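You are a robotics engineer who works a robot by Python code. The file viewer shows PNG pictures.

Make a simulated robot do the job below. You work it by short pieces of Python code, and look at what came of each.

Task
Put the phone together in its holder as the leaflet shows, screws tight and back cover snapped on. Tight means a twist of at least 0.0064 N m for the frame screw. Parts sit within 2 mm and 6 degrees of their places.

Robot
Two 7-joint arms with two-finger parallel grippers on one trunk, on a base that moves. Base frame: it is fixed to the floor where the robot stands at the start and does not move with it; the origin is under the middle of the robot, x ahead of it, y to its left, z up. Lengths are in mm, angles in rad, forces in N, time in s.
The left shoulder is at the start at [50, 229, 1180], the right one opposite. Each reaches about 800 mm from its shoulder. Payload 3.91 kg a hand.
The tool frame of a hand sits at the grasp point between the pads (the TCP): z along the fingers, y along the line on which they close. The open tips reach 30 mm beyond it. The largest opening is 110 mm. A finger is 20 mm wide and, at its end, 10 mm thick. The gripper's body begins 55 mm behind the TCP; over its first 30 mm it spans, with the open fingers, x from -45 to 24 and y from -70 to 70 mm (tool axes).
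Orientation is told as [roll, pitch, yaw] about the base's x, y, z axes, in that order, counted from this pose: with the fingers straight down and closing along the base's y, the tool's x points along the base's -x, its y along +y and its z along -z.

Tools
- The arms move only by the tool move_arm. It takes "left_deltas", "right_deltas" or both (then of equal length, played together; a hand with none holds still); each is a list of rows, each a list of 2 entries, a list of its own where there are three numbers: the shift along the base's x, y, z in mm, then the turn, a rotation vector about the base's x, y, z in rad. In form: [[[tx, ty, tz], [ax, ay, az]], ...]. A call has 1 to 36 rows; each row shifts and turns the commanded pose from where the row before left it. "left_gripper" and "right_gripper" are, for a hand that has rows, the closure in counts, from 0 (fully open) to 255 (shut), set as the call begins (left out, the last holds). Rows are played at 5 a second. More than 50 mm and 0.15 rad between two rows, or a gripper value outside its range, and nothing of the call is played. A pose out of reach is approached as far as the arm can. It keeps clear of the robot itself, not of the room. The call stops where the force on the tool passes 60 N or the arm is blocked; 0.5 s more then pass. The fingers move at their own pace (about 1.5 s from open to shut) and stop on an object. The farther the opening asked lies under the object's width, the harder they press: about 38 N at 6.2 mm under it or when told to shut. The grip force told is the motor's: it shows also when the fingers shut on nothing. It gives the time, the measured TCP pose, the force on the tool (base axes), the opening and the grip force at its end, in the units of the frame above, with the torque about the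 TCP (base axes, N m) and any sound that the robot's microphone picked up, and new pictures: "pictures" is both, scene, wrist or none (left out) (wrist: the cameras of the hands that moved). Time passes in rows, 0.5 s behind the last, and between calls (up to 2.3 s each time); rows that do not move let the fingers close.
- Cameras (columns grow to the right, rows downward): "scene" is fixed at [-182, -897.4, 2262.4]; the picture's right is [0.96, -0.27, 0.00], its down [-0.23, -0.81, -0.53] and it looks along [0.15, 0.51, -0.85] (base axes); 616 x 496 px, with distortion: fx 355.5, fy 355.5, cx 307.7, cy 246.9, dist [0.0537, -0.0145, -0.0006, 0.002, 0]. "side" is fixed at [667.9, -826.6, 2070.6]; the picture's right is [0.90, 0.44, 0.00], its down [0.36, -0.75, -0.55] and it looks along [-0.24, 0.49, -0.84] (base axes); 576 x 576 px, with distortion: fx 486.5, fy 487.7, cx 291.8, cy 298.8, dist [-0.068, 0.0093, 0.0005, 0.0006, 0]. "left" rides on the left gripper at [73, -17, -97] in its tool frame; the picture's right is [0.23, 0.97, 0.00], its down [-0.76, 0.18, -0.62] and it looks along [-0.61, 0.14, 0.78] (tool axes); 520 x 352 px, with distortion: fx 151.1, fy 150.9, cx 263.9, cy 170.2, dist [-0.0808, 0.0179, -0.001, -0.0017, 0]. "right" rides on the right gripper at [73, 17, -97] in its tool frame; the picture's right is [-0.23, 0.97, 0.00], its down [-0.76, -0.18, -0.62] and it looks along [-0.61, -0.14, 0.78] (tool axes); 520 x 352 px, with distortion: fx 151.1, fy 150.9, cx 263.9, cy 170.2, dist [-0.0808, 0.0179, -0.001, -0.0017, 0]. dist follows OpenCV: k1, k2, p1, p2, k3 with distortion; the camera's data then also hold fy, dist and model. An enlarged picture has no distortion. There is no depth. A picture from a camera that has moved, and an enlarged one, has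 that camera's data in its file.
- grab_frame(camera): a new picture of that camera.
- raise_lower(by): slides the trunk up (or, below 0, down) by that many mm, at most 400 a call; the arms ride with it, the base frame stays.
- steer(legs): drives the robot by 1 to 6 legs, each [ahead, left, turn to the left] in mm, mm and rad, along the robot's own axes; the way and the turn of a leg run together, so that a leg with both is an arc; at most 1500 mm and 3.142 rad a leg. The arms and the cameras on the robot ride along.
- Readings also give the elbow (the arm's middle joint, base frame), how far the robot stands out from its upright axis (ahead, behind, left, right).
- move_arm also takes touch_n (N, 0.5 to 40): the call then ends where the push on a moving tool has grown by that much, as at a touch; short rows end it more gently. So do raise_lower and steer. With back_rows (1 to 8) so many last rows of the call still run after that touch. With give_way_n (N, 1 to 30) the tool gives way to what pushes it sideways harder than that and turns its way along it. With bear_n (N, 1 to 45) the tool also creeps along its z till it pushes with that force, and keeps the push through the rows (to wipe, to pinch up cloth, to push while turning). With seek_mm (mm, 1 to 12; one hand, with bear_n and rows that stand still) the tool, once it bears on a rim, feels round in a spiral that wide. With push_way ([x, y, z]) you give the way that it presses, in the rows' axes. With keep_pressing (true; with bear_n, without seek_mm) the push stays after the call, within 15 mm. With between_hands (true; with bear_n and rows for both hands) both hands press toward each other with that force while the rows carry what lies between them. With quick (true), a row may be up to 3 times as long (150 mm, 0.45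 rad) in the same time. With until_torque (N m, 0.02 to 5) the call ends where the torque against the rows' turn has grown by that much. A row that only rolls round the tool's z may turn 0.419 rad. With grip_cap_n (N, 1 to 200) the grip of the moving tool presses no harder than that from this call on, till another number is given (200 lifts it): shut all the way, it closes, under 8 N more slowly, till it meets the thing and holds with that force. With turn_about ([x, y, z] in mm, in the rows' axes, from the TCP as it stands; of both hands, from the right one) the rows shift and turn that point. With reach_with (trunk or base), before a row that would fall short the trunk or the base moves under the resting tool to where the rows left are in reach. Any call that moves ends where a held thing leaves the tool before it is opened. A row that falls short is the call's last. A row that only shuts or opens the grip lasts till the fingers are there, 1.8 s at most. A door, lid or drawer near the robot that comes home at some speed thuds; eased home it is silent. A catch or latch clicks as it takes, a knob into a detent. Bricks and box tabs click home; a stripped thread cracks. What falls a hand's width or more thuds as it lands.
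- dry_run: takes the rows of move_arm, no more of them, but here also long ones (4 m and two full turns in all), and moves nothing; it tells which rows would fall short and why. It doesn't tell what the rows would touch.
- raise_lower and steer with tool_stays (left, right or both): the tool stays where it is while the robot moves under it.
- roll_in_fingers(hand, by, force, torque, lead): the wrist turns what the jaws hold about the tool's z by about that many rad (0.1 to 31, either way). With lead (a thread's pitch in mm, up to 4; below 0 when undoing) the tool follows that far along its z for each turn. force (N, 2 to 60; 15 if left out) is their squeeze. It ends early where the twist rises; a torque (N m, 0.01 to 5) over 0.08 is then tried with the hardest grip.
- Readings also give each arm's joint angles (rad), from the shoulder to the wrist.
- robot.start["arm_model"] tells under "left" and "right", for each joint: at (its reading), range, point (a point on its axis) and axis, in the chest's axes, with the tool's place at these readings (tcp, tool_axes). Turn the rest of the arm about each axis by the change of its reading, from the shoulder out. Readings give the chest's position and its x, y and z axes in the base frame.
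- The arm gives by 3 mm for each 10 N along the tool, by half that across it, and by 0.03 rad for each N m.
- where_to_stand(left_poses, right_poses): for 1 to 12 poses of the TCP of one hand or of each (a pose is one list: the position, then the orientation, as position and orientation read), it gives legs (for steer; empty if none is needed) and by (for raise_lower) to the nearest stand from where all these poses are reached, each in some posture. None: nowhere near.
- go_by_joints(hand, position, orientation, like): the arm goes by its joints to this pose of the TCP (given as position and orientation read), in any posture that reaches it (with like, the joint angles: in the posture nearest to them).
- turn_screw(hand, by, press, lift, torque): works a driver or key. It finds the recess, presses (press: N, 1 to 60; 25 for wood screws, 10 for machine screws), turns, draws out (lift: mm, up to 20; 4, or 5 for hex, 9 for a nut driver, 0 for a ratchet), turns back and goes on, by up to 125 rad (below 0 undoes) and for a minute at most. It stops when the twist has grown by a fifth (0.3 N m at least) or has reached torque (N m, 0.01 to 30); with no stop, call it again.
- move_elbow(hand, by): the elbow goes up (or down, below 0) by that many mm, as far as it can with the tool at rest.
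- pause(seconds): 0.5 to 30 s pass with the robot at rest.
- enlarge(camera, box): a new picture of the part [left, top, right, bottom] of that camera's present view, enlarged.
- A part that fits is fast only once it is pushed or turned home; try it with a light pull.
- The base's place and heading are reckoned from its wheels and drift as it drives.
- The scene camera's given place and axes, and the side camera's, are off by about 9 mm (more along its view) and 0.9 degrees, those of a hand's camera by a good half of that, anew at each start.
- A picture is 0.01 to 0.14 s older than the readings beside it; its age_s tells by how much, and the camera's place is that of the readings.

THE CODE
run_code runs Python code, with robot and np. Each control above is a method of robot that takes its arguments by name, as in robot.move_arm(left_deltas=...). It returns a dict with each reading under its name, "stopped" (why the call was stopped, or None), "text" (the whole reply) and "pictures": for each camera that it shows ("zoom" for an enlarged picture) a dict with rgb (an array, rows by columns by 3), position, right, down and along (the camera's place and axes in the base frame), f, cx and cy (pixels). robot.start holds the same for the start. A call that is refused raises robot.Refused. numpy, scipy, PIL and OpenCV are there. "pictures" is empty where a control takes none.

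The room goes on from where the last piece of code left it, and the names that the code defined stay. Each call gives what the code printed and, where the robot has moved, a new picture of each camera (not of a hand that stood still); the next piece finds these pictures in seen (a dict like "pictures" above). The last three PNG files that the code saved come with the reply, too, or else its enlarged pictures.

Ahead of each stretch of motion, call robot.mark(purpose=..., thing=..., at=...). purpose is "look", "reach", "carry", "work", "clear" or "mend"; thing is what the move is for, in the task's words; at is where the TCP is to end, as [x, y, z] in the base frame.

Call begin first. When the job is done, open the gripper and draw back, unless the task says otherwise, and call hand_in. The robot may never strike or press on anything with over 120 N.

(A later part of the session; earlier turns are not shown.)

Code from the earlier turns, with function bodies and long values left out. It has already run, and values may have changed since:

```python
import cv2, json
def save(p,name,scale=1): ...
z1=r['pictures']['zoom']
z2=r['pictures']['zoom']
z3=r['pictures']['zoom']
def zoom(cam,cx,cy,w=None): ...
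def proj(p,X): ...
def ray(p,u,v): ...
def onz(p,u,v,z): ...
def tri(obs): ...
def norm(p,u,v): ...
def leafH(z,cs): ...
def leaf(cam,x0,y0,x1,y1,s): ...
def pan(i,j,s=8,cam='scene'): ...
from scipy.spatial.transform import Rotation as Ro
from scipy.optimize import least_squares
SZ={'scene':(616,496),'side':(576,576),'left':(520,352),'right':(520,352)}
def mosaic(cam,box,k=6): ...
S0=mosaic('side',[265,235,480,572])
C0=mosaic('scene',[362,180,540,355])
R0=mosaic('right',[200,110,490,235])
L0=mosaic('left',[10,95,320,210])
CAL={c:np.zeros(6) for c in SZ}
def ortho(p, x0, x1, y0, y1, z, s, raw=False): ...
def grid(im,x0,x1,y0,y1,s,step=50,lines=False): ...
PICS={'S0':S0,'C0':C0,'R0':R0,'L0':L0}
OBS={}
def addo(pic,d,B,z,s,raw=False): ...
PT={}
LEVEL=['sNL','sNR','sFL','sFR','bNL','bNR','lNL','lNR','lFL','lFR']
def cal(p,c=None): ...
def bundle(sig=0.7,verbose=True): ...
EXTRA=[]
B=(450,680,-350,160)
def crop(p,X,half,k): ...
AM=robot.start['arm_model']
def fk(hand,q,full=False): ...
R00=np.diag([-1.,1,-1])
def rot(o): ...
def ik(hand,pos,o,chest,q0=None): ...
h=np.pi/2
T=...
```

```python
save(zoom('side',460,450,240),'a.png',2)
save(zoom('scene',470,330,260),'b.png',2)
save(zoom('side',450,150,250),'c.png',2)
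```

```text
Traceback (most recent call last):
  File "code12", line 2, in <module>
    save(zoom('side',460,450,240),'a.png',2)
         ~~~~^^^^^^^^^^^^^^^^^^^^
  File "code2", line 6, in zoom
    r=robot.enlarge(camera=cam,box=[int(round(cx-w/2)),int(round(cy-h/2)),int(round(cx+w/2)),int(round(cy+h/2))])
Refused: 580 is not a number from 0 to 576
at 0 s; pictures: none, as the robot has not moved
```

```python
def zoom(cam,cx,cy,w=None):
    W,H=SZ[cam]
    w=int(w or W/6);h=int(round(w*H/W))
    x=int(np.clip(round(cx-w/2),0,W-w));y=int(np.clip(round(cy-h/2),0,H-h))
    z=robot.enlarge(camera=cam,box=[x,y,x+w,y+h])['pictures']['zoom'];z['cam']=cam
    return z
za=zoom('side',460,450,240);save(za,'a.png',2)
zb=zoom('scene',480,370,260);save(zb,'b.png',2)
zc=zoom('side',450,150,250);save(zc,'c.png',2)
```

```text
at 0 s; pictures: a.png, b.png, c.png
```

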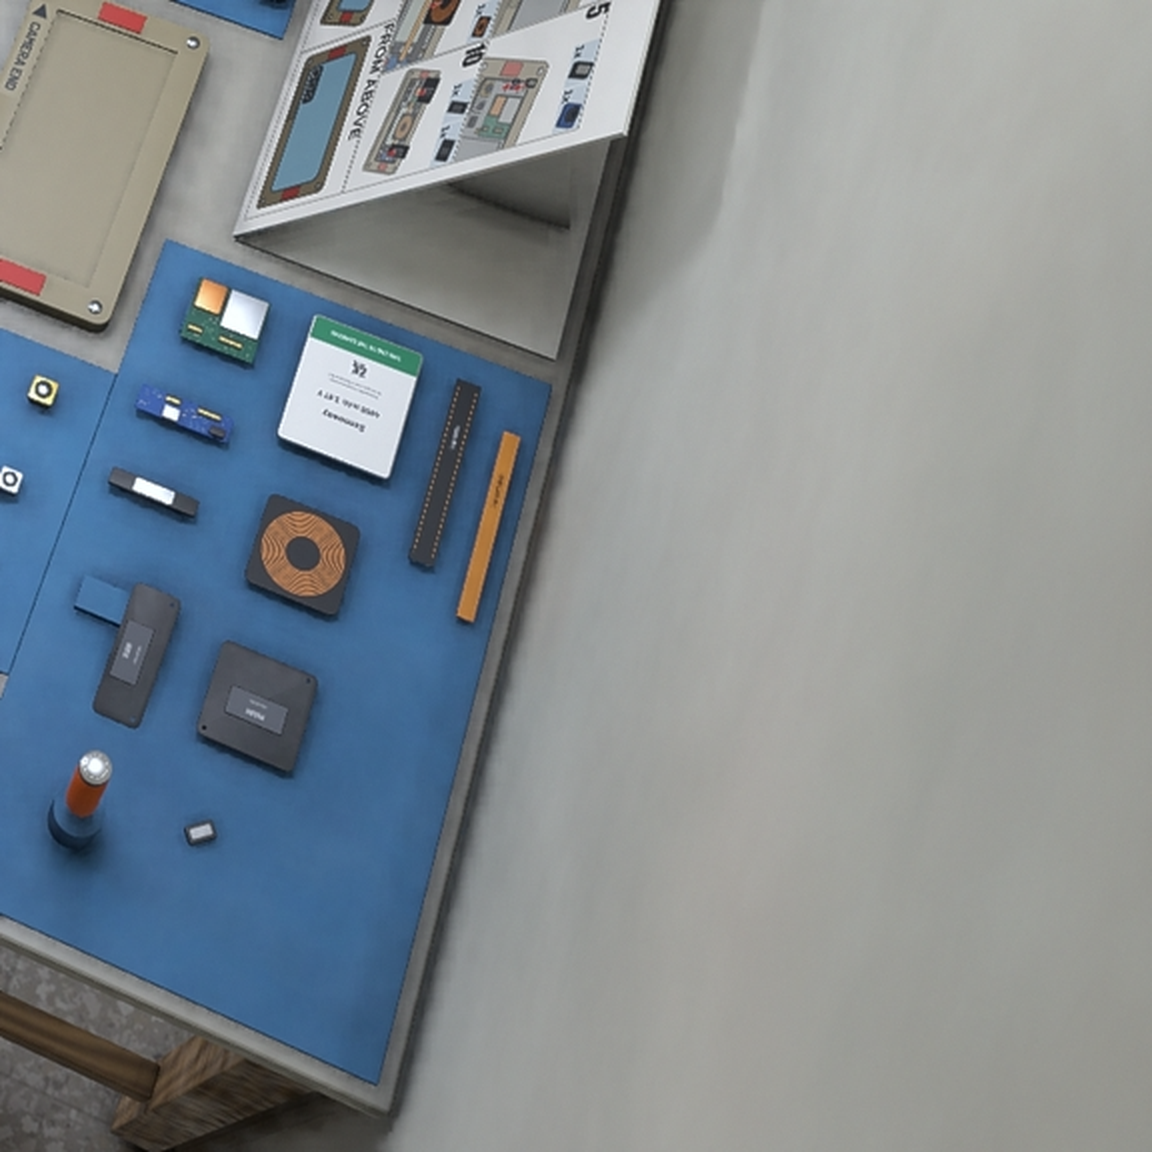

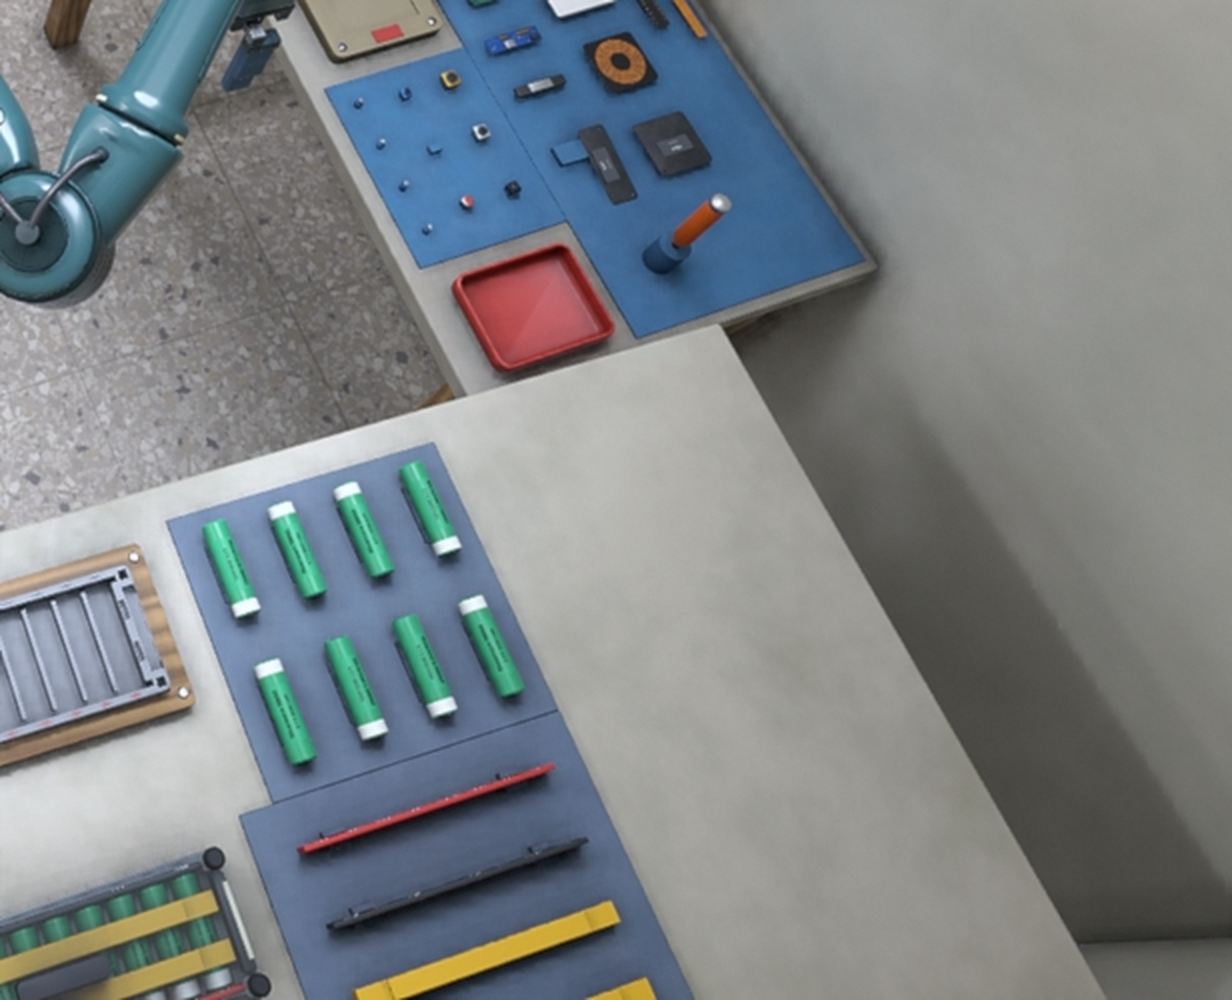

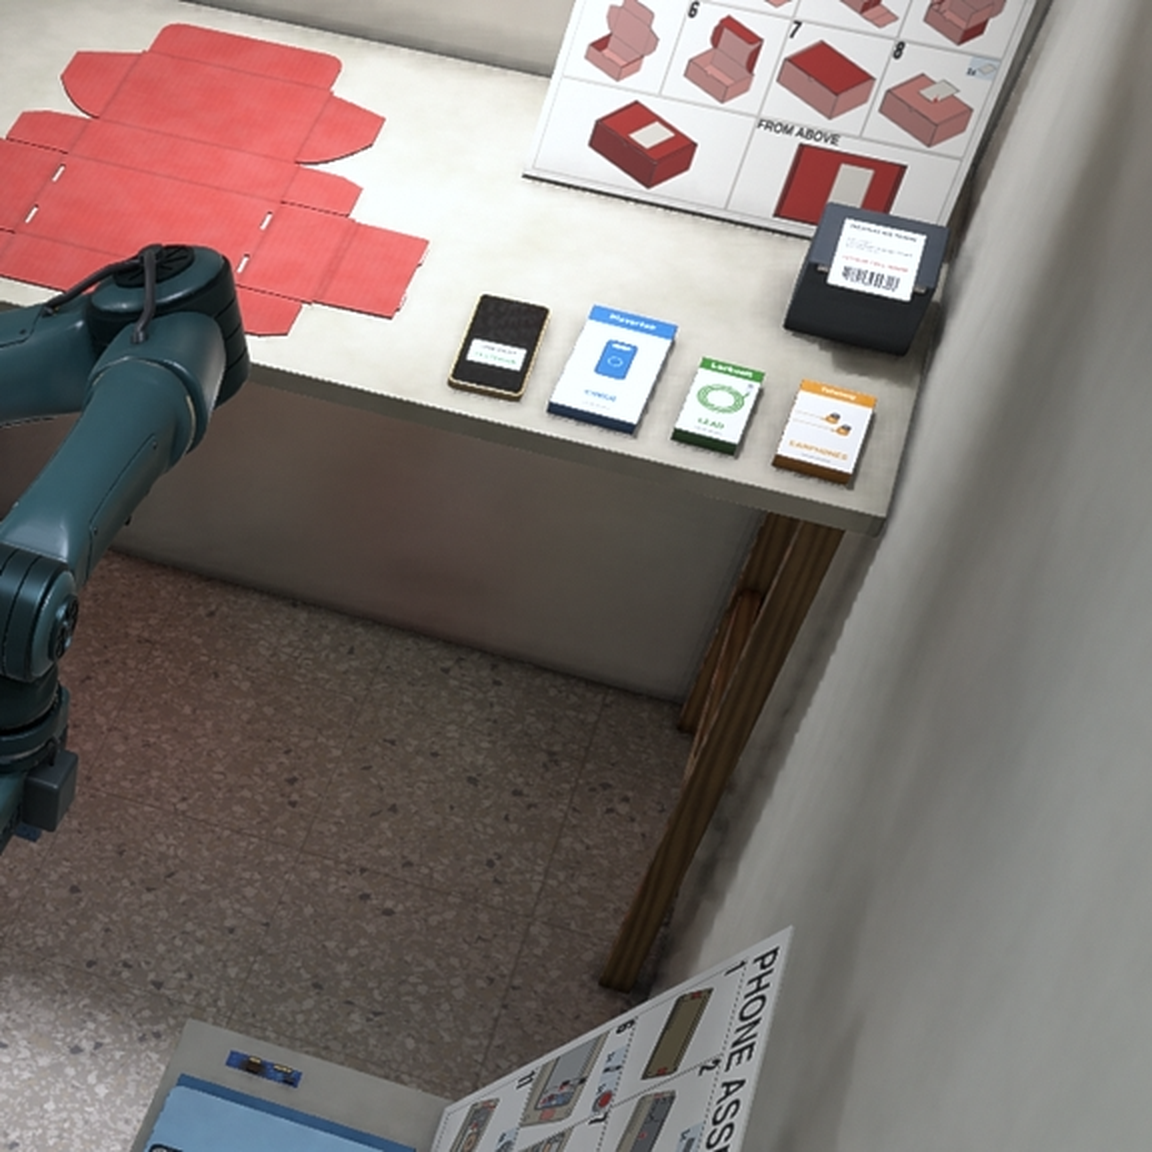

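```python
for u,v in [(790,705),(700,905),(655,985),(742,810)]: print('wall',onz(cal(zc),u/2,v/2,0))
print('tab corner',tri([(cal(za),391/2,1110/2),(cal(zb),876/2,263/2)]))
print('wall in scene floor',[onz(cal(zb),u/2,v/2,0) for u,v in [(1080,944),(1230,940)]])
z1['cam']='scene';z2['cam']='side';z3['cam']='side'
for a,b in [((283,36),(486,17)),((495,319),(376,470)),((272,494),(89,543)),((105,219),(221,155))]:
    print(tri([(cal(z1),*a),(cal(z2),*b)]))
print('counter',tri([(cal(z3),142,437),(cal(zb),720/2,324/2)]))
zr=zoom('right',260,130,260);save(zr,'a.png',2)
zl=zoom('left',390,130,260);save(zl,'b.png',2)
zs=zoom('scene',330,250,200);save(zs,'c.png',2)
```

```text
wall [ 860.3  1743.18    0.  ]
wall [ 836.22 1325.34    0.  ]
wall [ 817.29 1168.67    0.  ]
wall [ 846.34 1516.18    0.  ]
tab corner (array([ 894.73, -635.12,  837.47]), [np.float64(1.1897579785441108), np.float64(1.1897579785440617)])
wall in scene floor [array([ 1279.57, -1249.65,     0.  ]), array([ 1449.23, -1292.38,     0.  ])]
(array([ 805.  ,  185.13, 1104.01]), [np.float64(0.796739696705021), np.float64(0.7967396967049991)])
(array([ 826.22, -233.7 , 1100.73]), [np.float64(0.7767218266049782), np.float64(0.7767218266051227)])
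(array([ 673.2 , -242.46,  844.63]), [np.float64(0.1850912349225612), np.float64(0.18509123492254392)])
(array([653.29, 179.76, 844.38]), [np.float64(0.33553404181416185), np.float64(0.33553404181406626)])
counter (array([ 656.51, -667.2 ,  955.54]), [np.float64(0.4127639917800109), np.float64(0.4127639917802927)])
at 0 s; pictures: a.png, b.png, c.png
```

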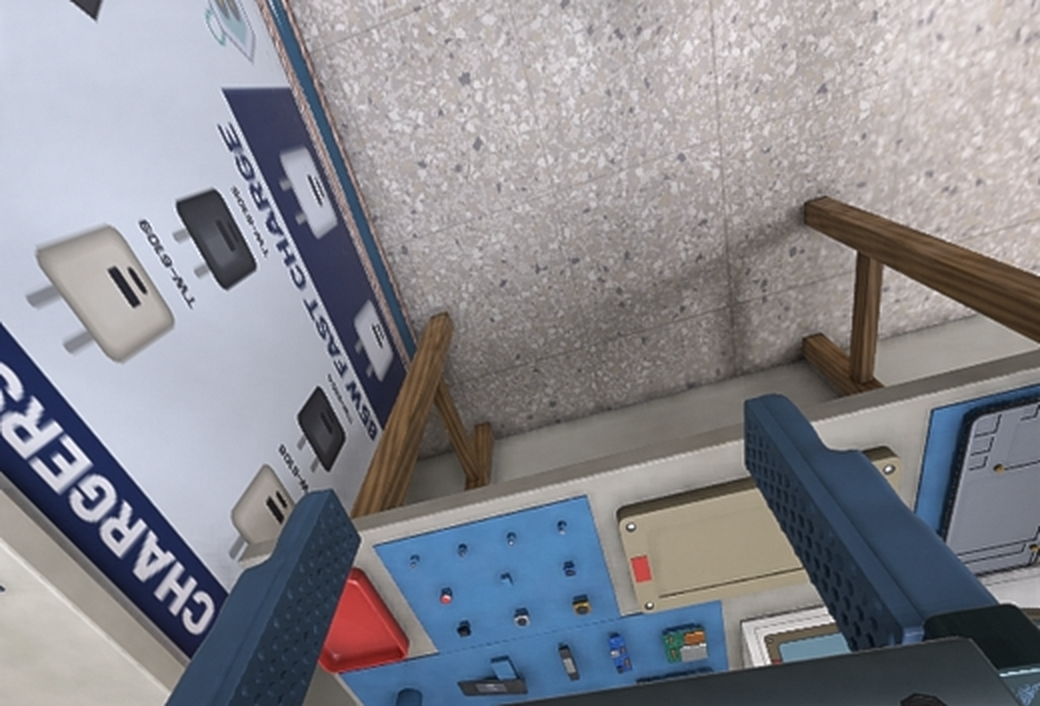

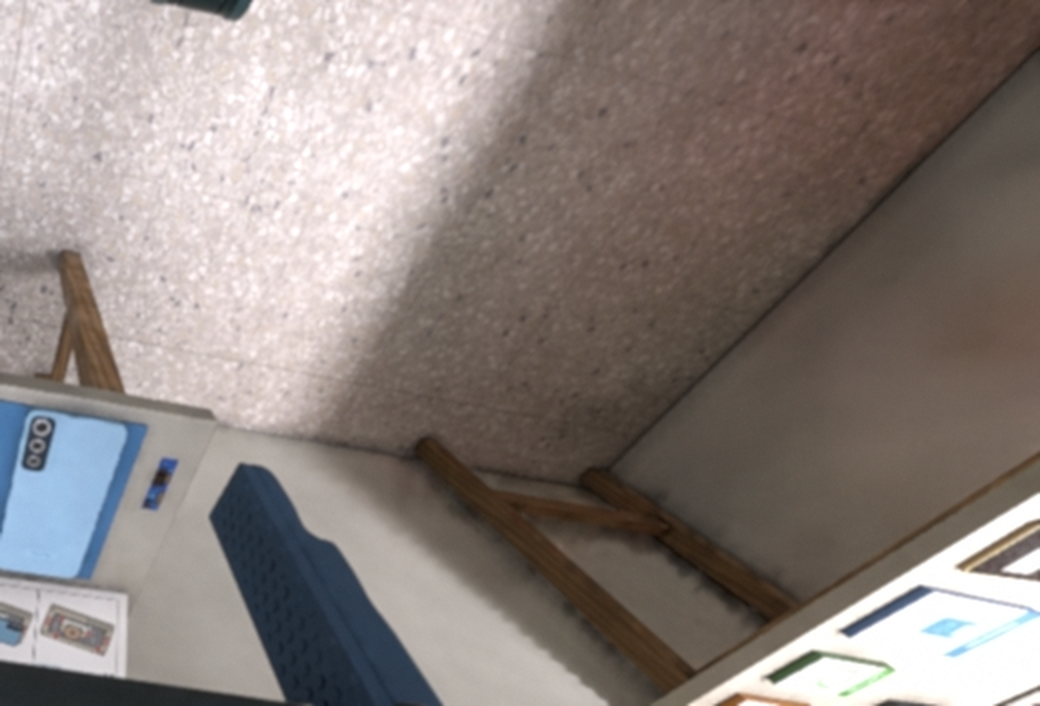

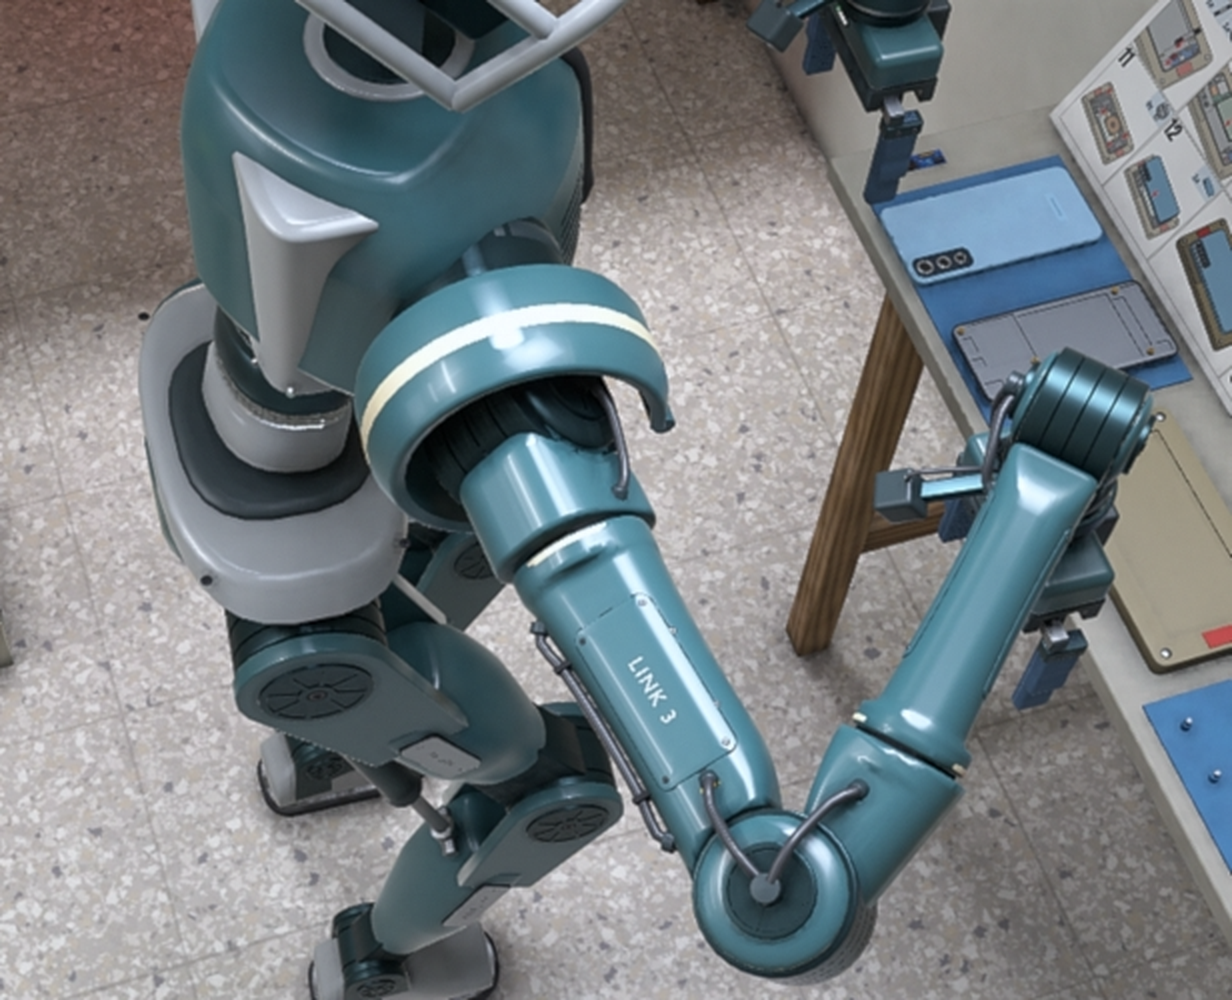

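```python
for u,v in [(420,459),(520,432),(650,401),(790,364),(940,330),(1020,311)]: print('wall',onz(cal(zr),u/2,v/2,0))
for u,v in [(225,427),(320,441),(400,454),(520,476),(575,484)]: print('wallL',onz(cal(zl),u/2,v/2,0))
print([onz(cal(za),u/2,v/2,838) for u,v in [(391,1110),(470,770),(560,420),(610,210)]])
```

```text
wall [ 896.8  -778.97    0.  ]
wall [ 882.61 -516.17    0.  ]
wall [ 875.93 -200.08    0.  ]
wall [860.4 115.7   0. ]
wall [858.28 429.03   0.  ]
wall [855.22 586.54   0.  ]
wallL [837.15 644.17   0.  ]
wallL [818.53 898.6    0.  ]
wallL [ 805.54 1122.39    0.  ]
wallL [ 792.03 1478.87    0.  ]
wallL [ 779.83 1643.6     0.  ]
[array([ 894.67, -636.4 ,  838.  ]), array([ 884.93, -469.21,  838.  ]), array([ 877.61, -265.47,  838.  ]), array([ 870.42, -126.31,  838.  ])]
at 0 s; pictures: none, as the robot has not moved
```

```python
def tool2base(r,hand,P): return np.array(r[hand+'_position'])+np.atleast_2d(P)@rot(r[hand+'_orientation']).T
def draw(p,segs,k=2,col=(255,255,0),im=None):
    if im is None: im=cv2.resize(p['rgb'],None,fx=k,fy=k,interpolation=cv2.INTER_CUBIC)
    q=cal(p)
    for s in segs:
        uv=(proj(q,s)+.5)*k-.5
        cv2.polylines(im,[np.round(uv*16).astype(np.int32)],False,col,1,cv2.LINE_AA,4)
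    return im
def rect(x0,x1,y0,y1,z): return np.array([[x0,y0,z],[x1,y0,z],[x1,y1,z],[x0,y1,z],[x0,y0,z]],float)
def gsegs(r,hand):
    w=r[hand+'_gripper_width']/2
    return [tool2base(r,hand,a) for a in (rect(-45,24,-70,70,-55),rect(-10,10,w,w+10,30),rect(-10,10,-w-10,-w,30))]
def at(cam,X,w=None):
    p=dict(robot.start['pictures'][cam],cam=cam);u,v=proj(cal(p),X)[0];return zoom(cam,u,v,w)
za=at('side',[353,1,1190],110);save(draw(za,gsegs(robot.start,'left')),'a.png')
zb=at('side',[319,-358,1150],130);save(draw(zb,gsegs(robot.start,'right')),'b.png')
zc=at('scene',[353,1,1180],70);save(draw(zc,gsegs(robot.start,'left')),'c.png')
```

```text
at 0 s; pictures: a.png, b.png, c.png
```

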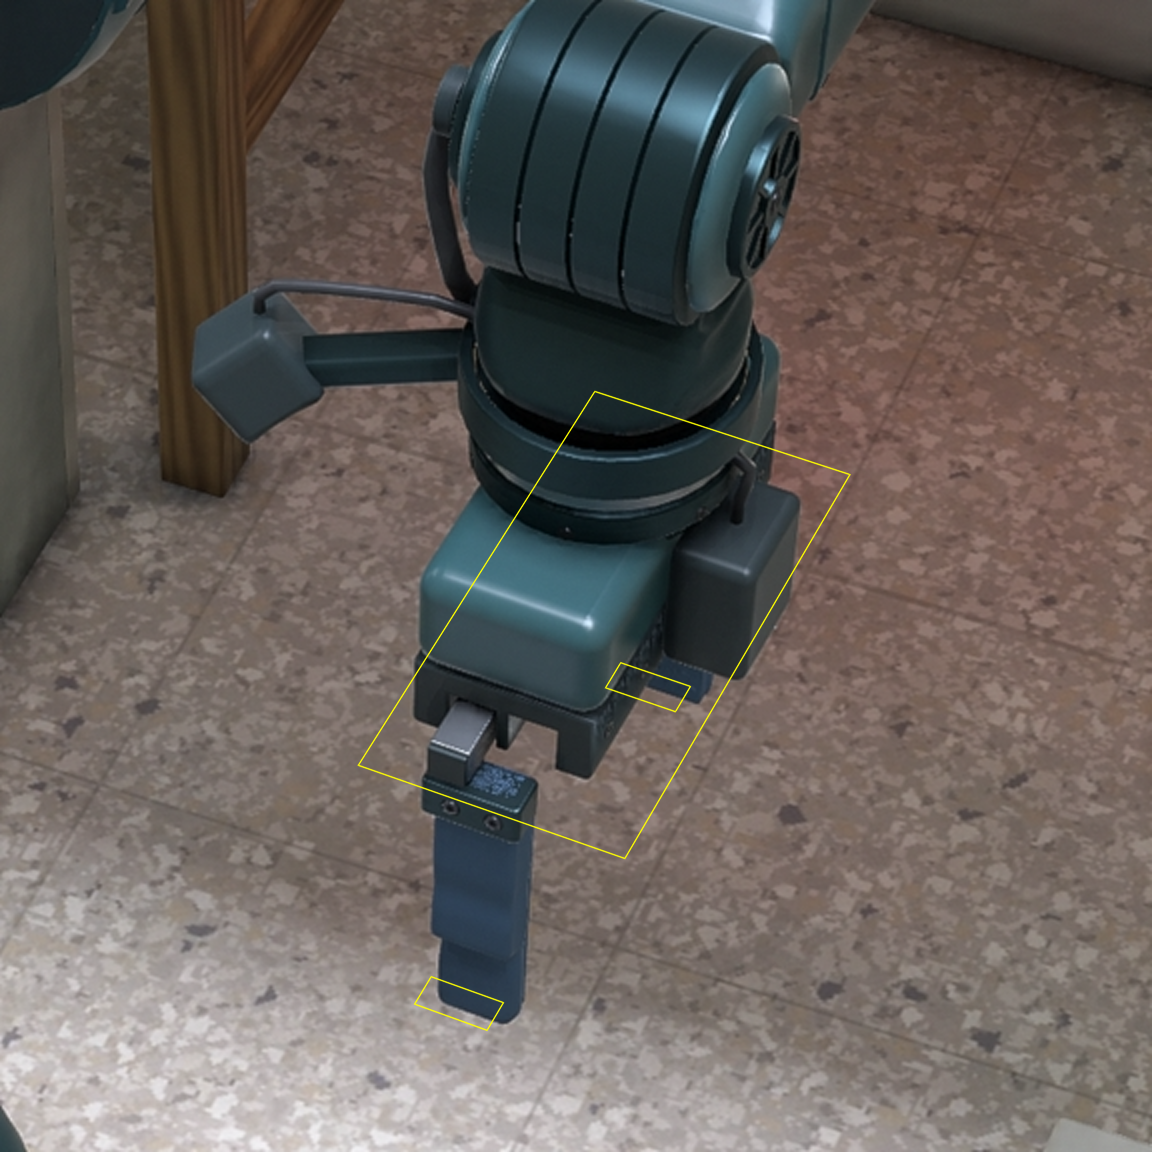

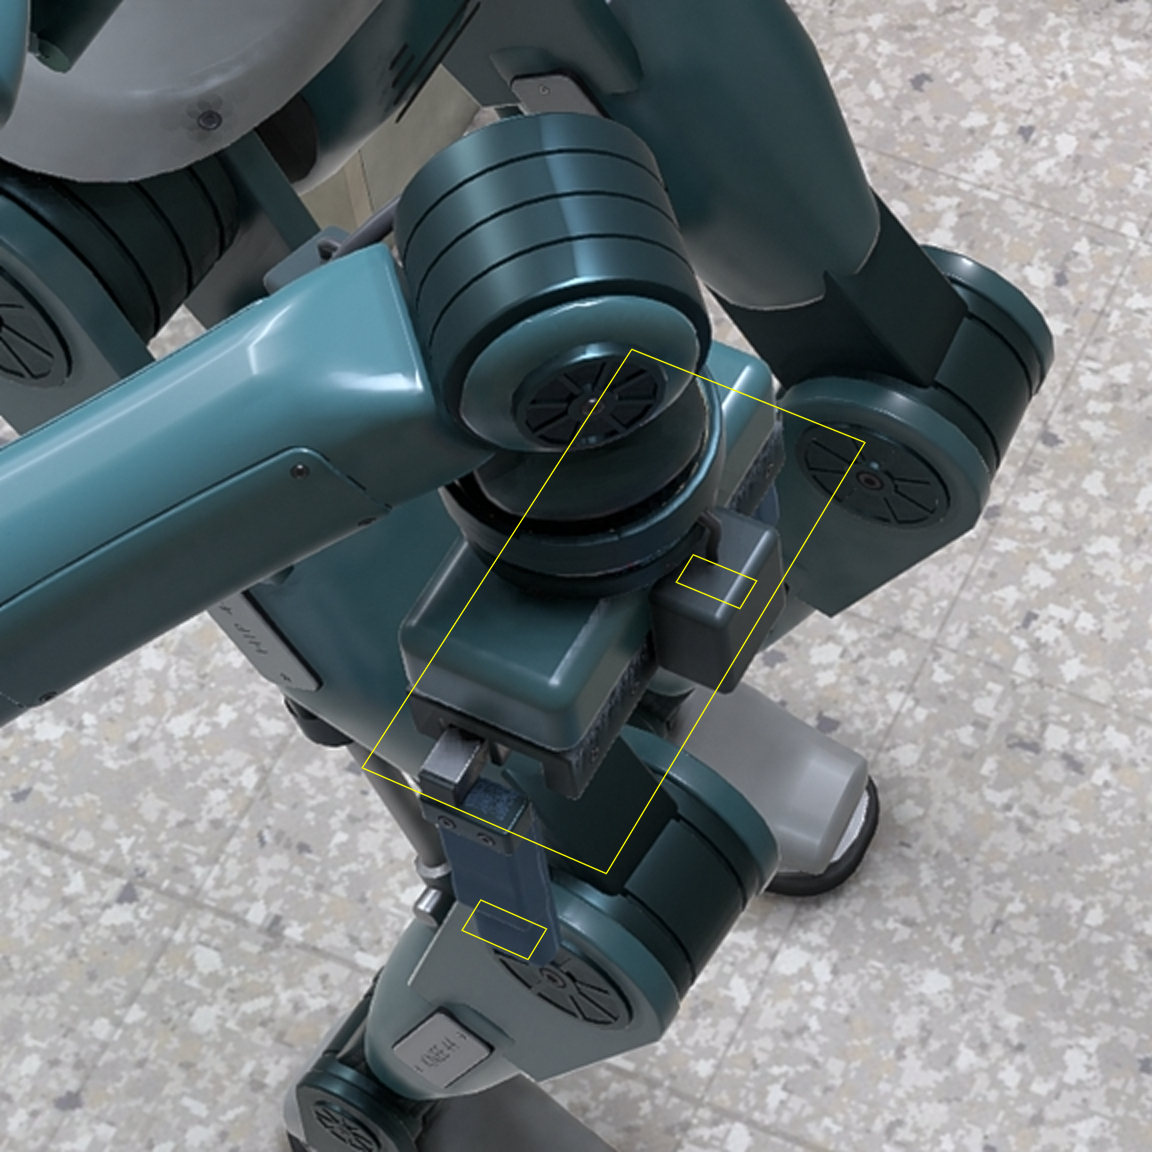

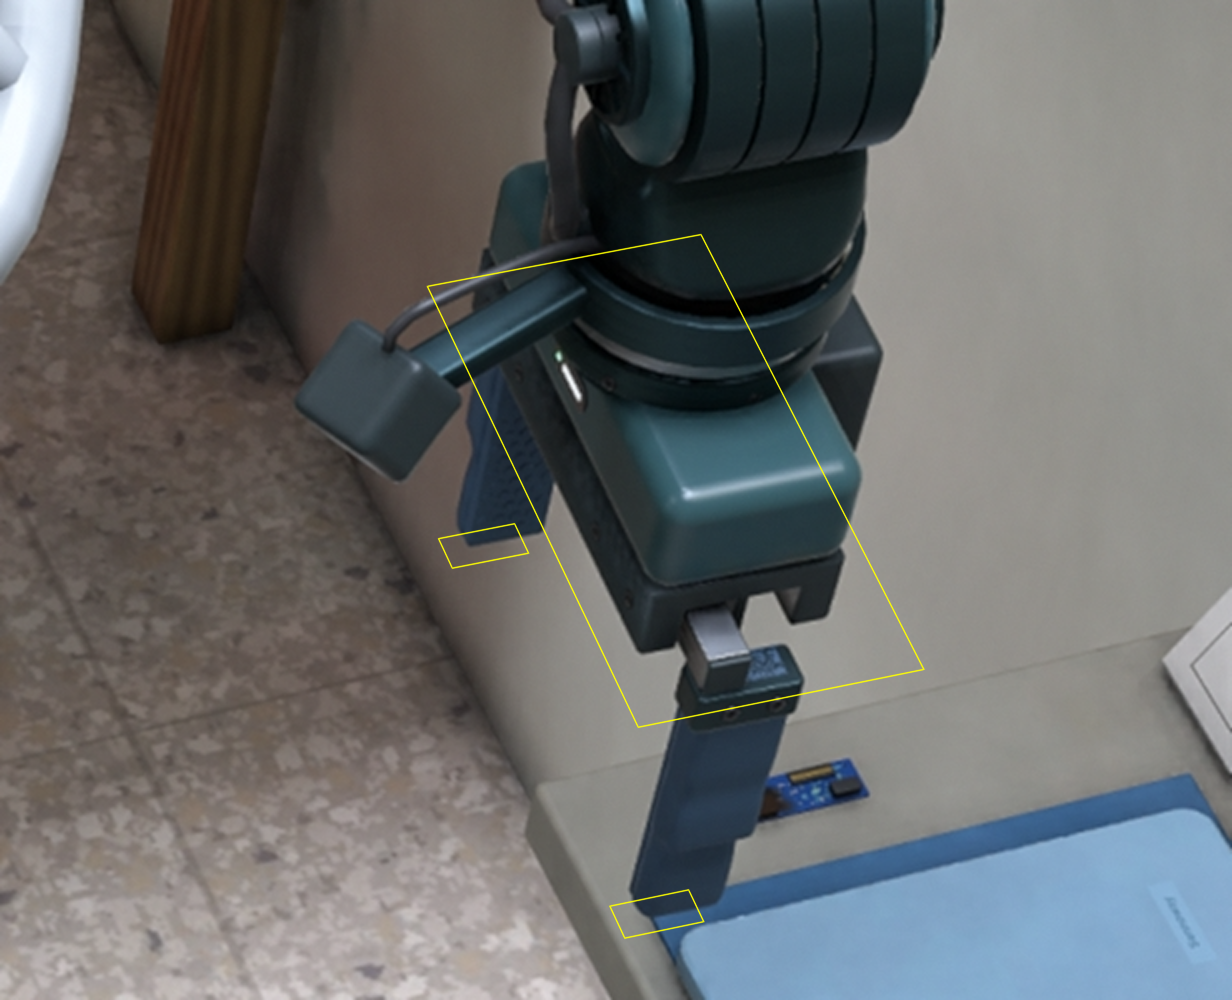

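```python
def fing(r,hand,s):
    w=r[hand+'_gripper_width']/2*s
    return [tool2base(r,hand,a) for a in (rect(-10,10,w,w+10*s,30),np.array([[10,w,30],[10,w,-40]]),np.array([[-10,w,30],[-10,w,-40]]))]
ims=[]
for hand in('right','left'):
    row=[]
    for s in(-1,1):
        z=at(hand,tool2base(robot.start,hand,[0,55*s,15]),86);globals()['zf'+hand[0]+('m' if s<0 else 'p')]=z
        row.append(draw(z,fing(robot.start,hand,s),2))
    ims.append(row)
save(np.vstack([ims[0][0],ims[0][1]]),'a.png');save(np.vstack([ims[1][0],ims[1][1]]),'b.png')
```

```text
at 0 s; pictures: a.png, b.png
```

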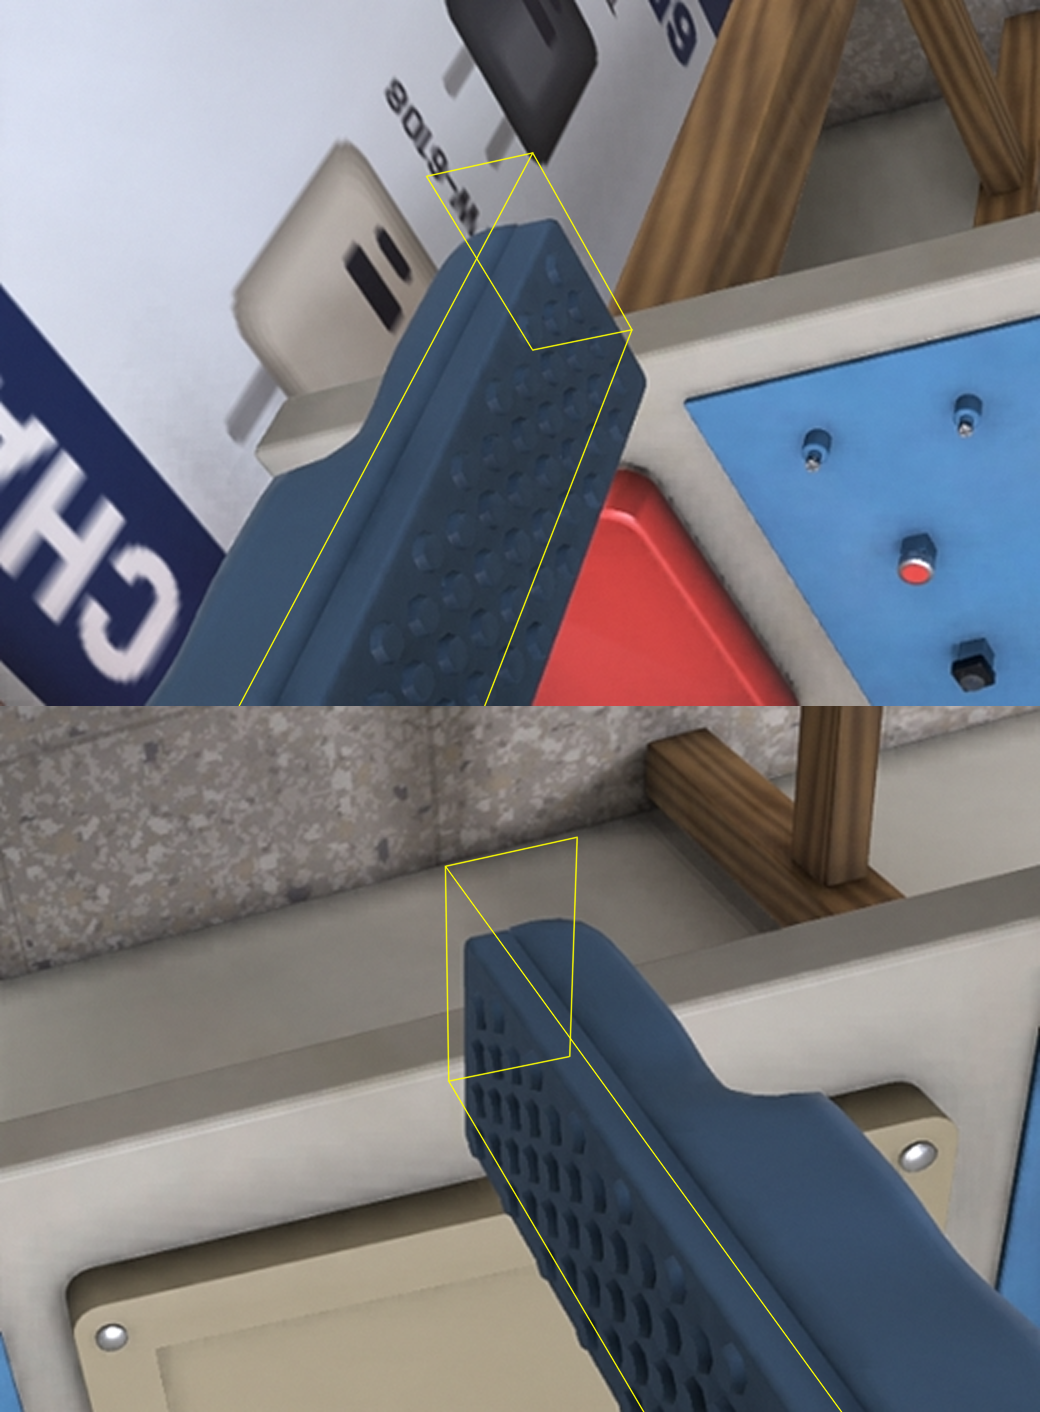

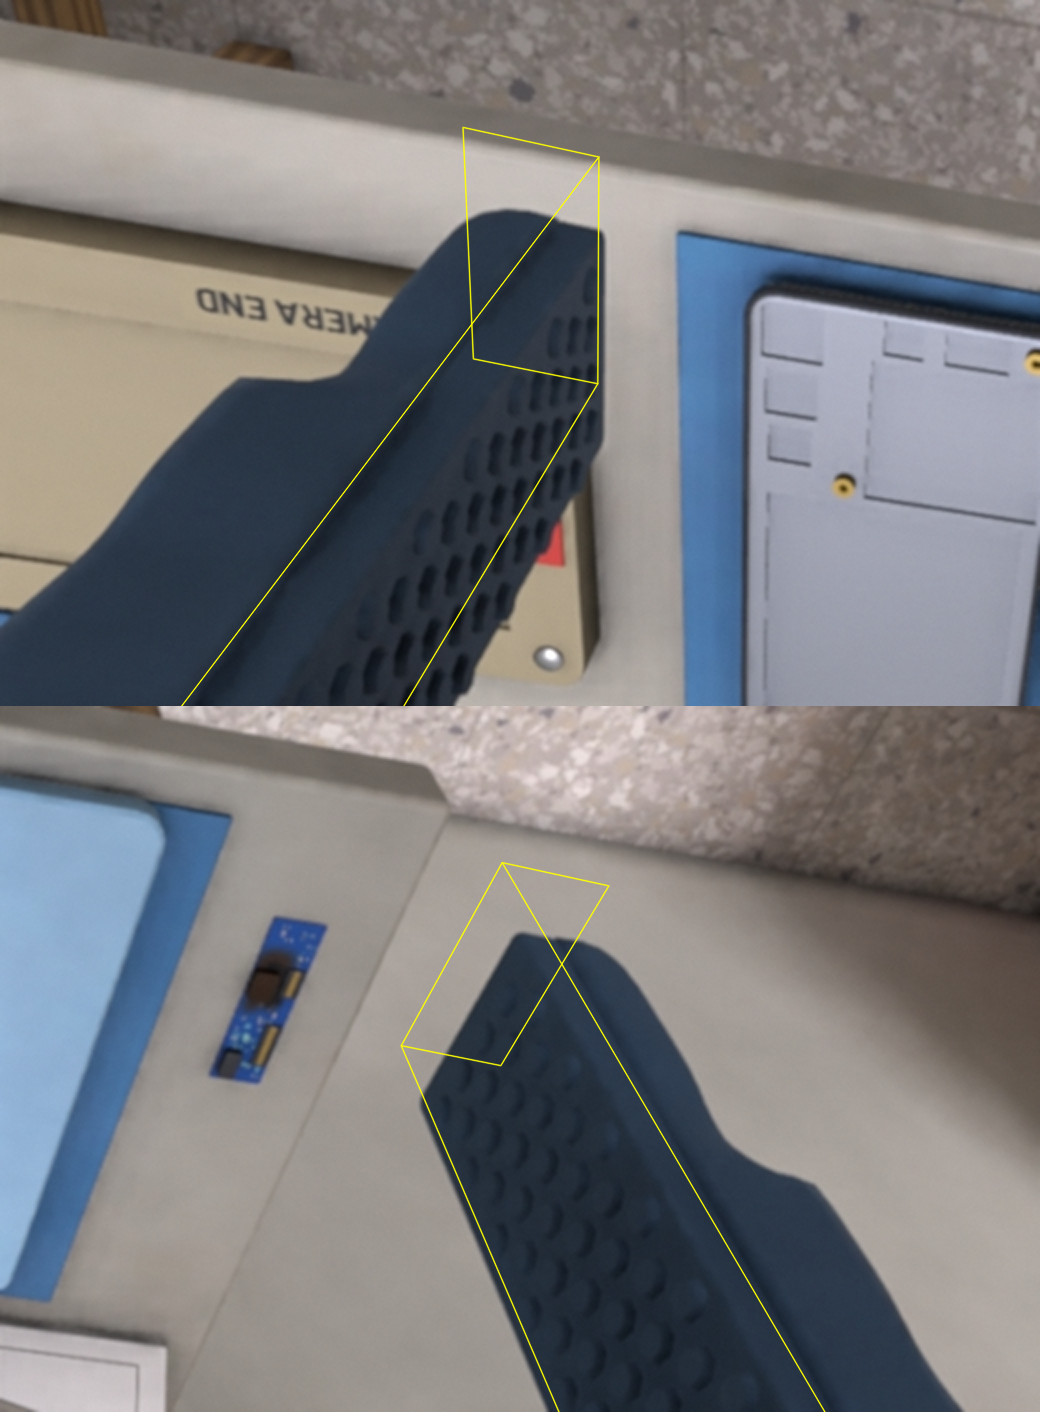

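```python
LOG=[]
def rep(r,hand='right',full=False):
    global last
    last=r;LOG.append({k:v for k,v in r.items() if k!='pictures'})
    if full: print(r['text']);return
    print('t',r.get('time_s'),'pos',r.get(hand+'_position'),'ori',r.get(hand+'_orientation'),'F',r.get(hand+'_force'),'M',r.get(hand+'_moment'),'w',r.get(hand+'_gripper_width'),'g',r.get(hand+'_grip_force'),'stop',r.get('stopped'))
    ex=[l for l in r['text'].split('\n') if l.split(':')[0] not in robot.start]
    if ex: print('   ',ex)
robot.mark(purpose='reach',thing='phone frame',at=[534,-418,1089])
r=robot.steer(legs=[[215,-60,0]]);rep(r,full=True)
```

```text
time_s: 2.0
left_position: [569.3, -52.1, 1129.6]
left_orientation: [-0.001, 0.002, 0.009]
left_force: [0.0, 0.2, -0.2]
left_moment: [0.0, -0.01, -0.01]
left_gripper_width: 110.0
left_grip_force: 0.2
left_joint angles: [1.932, 0.297, -1.497, 1.833, -1.189, 1.649, -1.576]
left_elbow: [547.3, 243.1, 1286.7]
right_position: [541.6, -414.1, 1088.1]
right_orientation: [-0.001, 0.0, 0.009]
right_force: [0.1, 0.6, 0.4]
right_moment: [0.0, -0.01, -0.01]
right_gripper_width: 109.9
right_grip_force: 0.0
right_joint angles: [0.888, 1.398, -0.464, 2.189, -1.403, 1.984, -2.379]
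right_elbow: [334.0, -590.2, 1157.7]
trunk travel left (down, up): [-400.0, 103.0]
robot x, y, heading: [217.0, -61.3, 0.012]
stands out: [406.0, 295.0, 352.0, 601.0]
chest position: [217.8, -57.8, 1180.5]
chest axes: [[1.0, 0.0091, -0.0004], [-0.0091, 1.0, 0.0001], [0.0004, -0.0001, 1.0]]
at 2 s; pictures: scene, right, left, side
```

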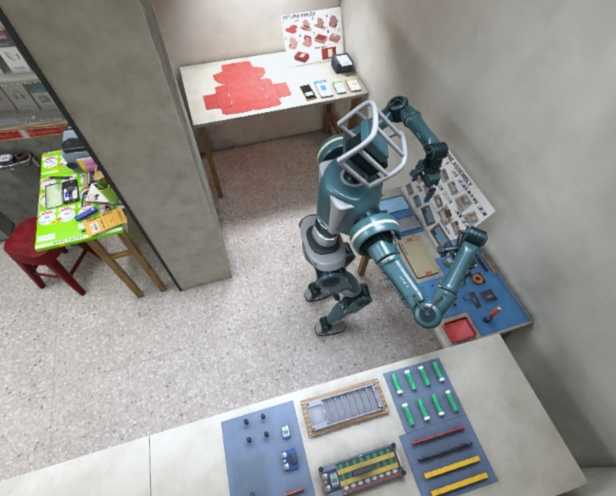

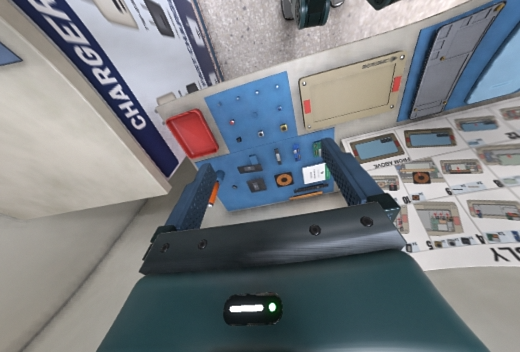

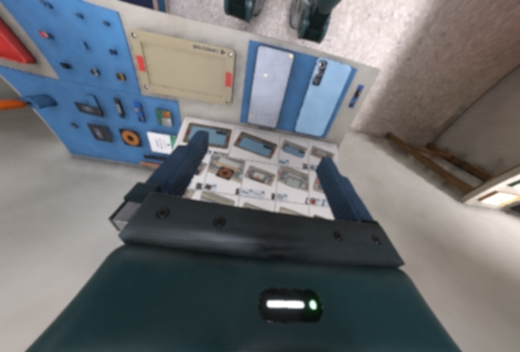

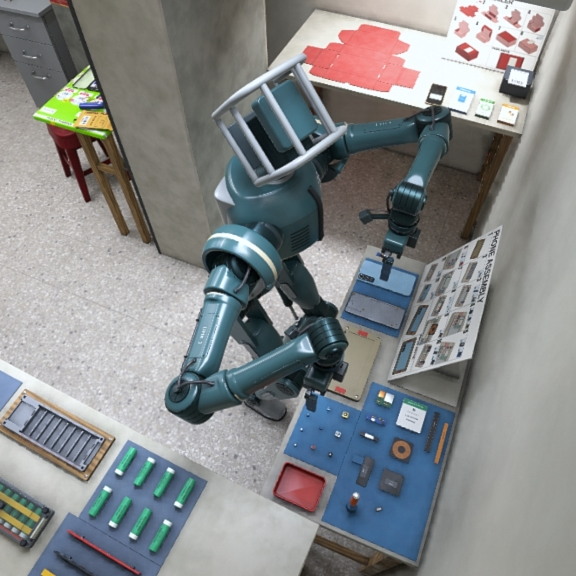

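```python
R1=mosaic('right',[160,0,520,215]);L1=mosaic('left',[0,0,390,200])
PICS['R1']=R1;PICS['L1']=L1
def mount(p,r,hand):
    Rt=rot(r[hand+'_orientation']);Rc=np.stack([p['right'],p['down'],p['along']],1)
    return Rt.T@(p['position']-np.array(r[hand+'_position'])),np.degrees(Ro.from_matrix(Rt.T@Rc).as_rotvec())
for p,rr,hd in((R0,robot.start,'right'),(R1,last,'right'),(L0,robot.start,'left'),(L1,last,'left')):
    T,A=fk(hd,rr[hd+'_joint angles']);C=np.array(rr['chest axes']).T
    print(hd,mount(p,rr,hd),C@T+rr['chest position']-rr[hd+'_position'],p['position'])
print(R1['rgb'].shape,L1['rgb'].shape)
B=(450,890,-650,160)
save(grid(ortho(R1,*B,848,1.6),*B,1.6),'a.png');save(grid(ortho(L1,*B,848,1.6),*B,1.6),'b.png')
```

```text
right (array([ 70.8 ,  17.3 , -96.47]), array([-27.37, -34.58,  98.74])) [ 0.25  0.4  -1.23] [ 248.4 -340.8 1185.4]
right (array([ 72.83,  18.66, -97.52]), array([-27.48, -34.44,  98.75])) [-0.13  1.33  0.41] [ 468.6 -396.  1185.6]
left (array([ 73. , -17.5, -97.7]), array([-32.48, -25.85,  73.75])) [-1.14  1.05 -0.15] [ 280.   -16.2 1226.7]
left (array([ 74.06, -18.23, -97.33]), array([-32.7 , -25.86,  73.75])) [ 1.22 -0.34  0.01] [ 495.6  -70.9 1227.1]
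(1437, 2380, 3) (1332, 2556, 3)
at 2 s; pictures: a.png, b.png
```

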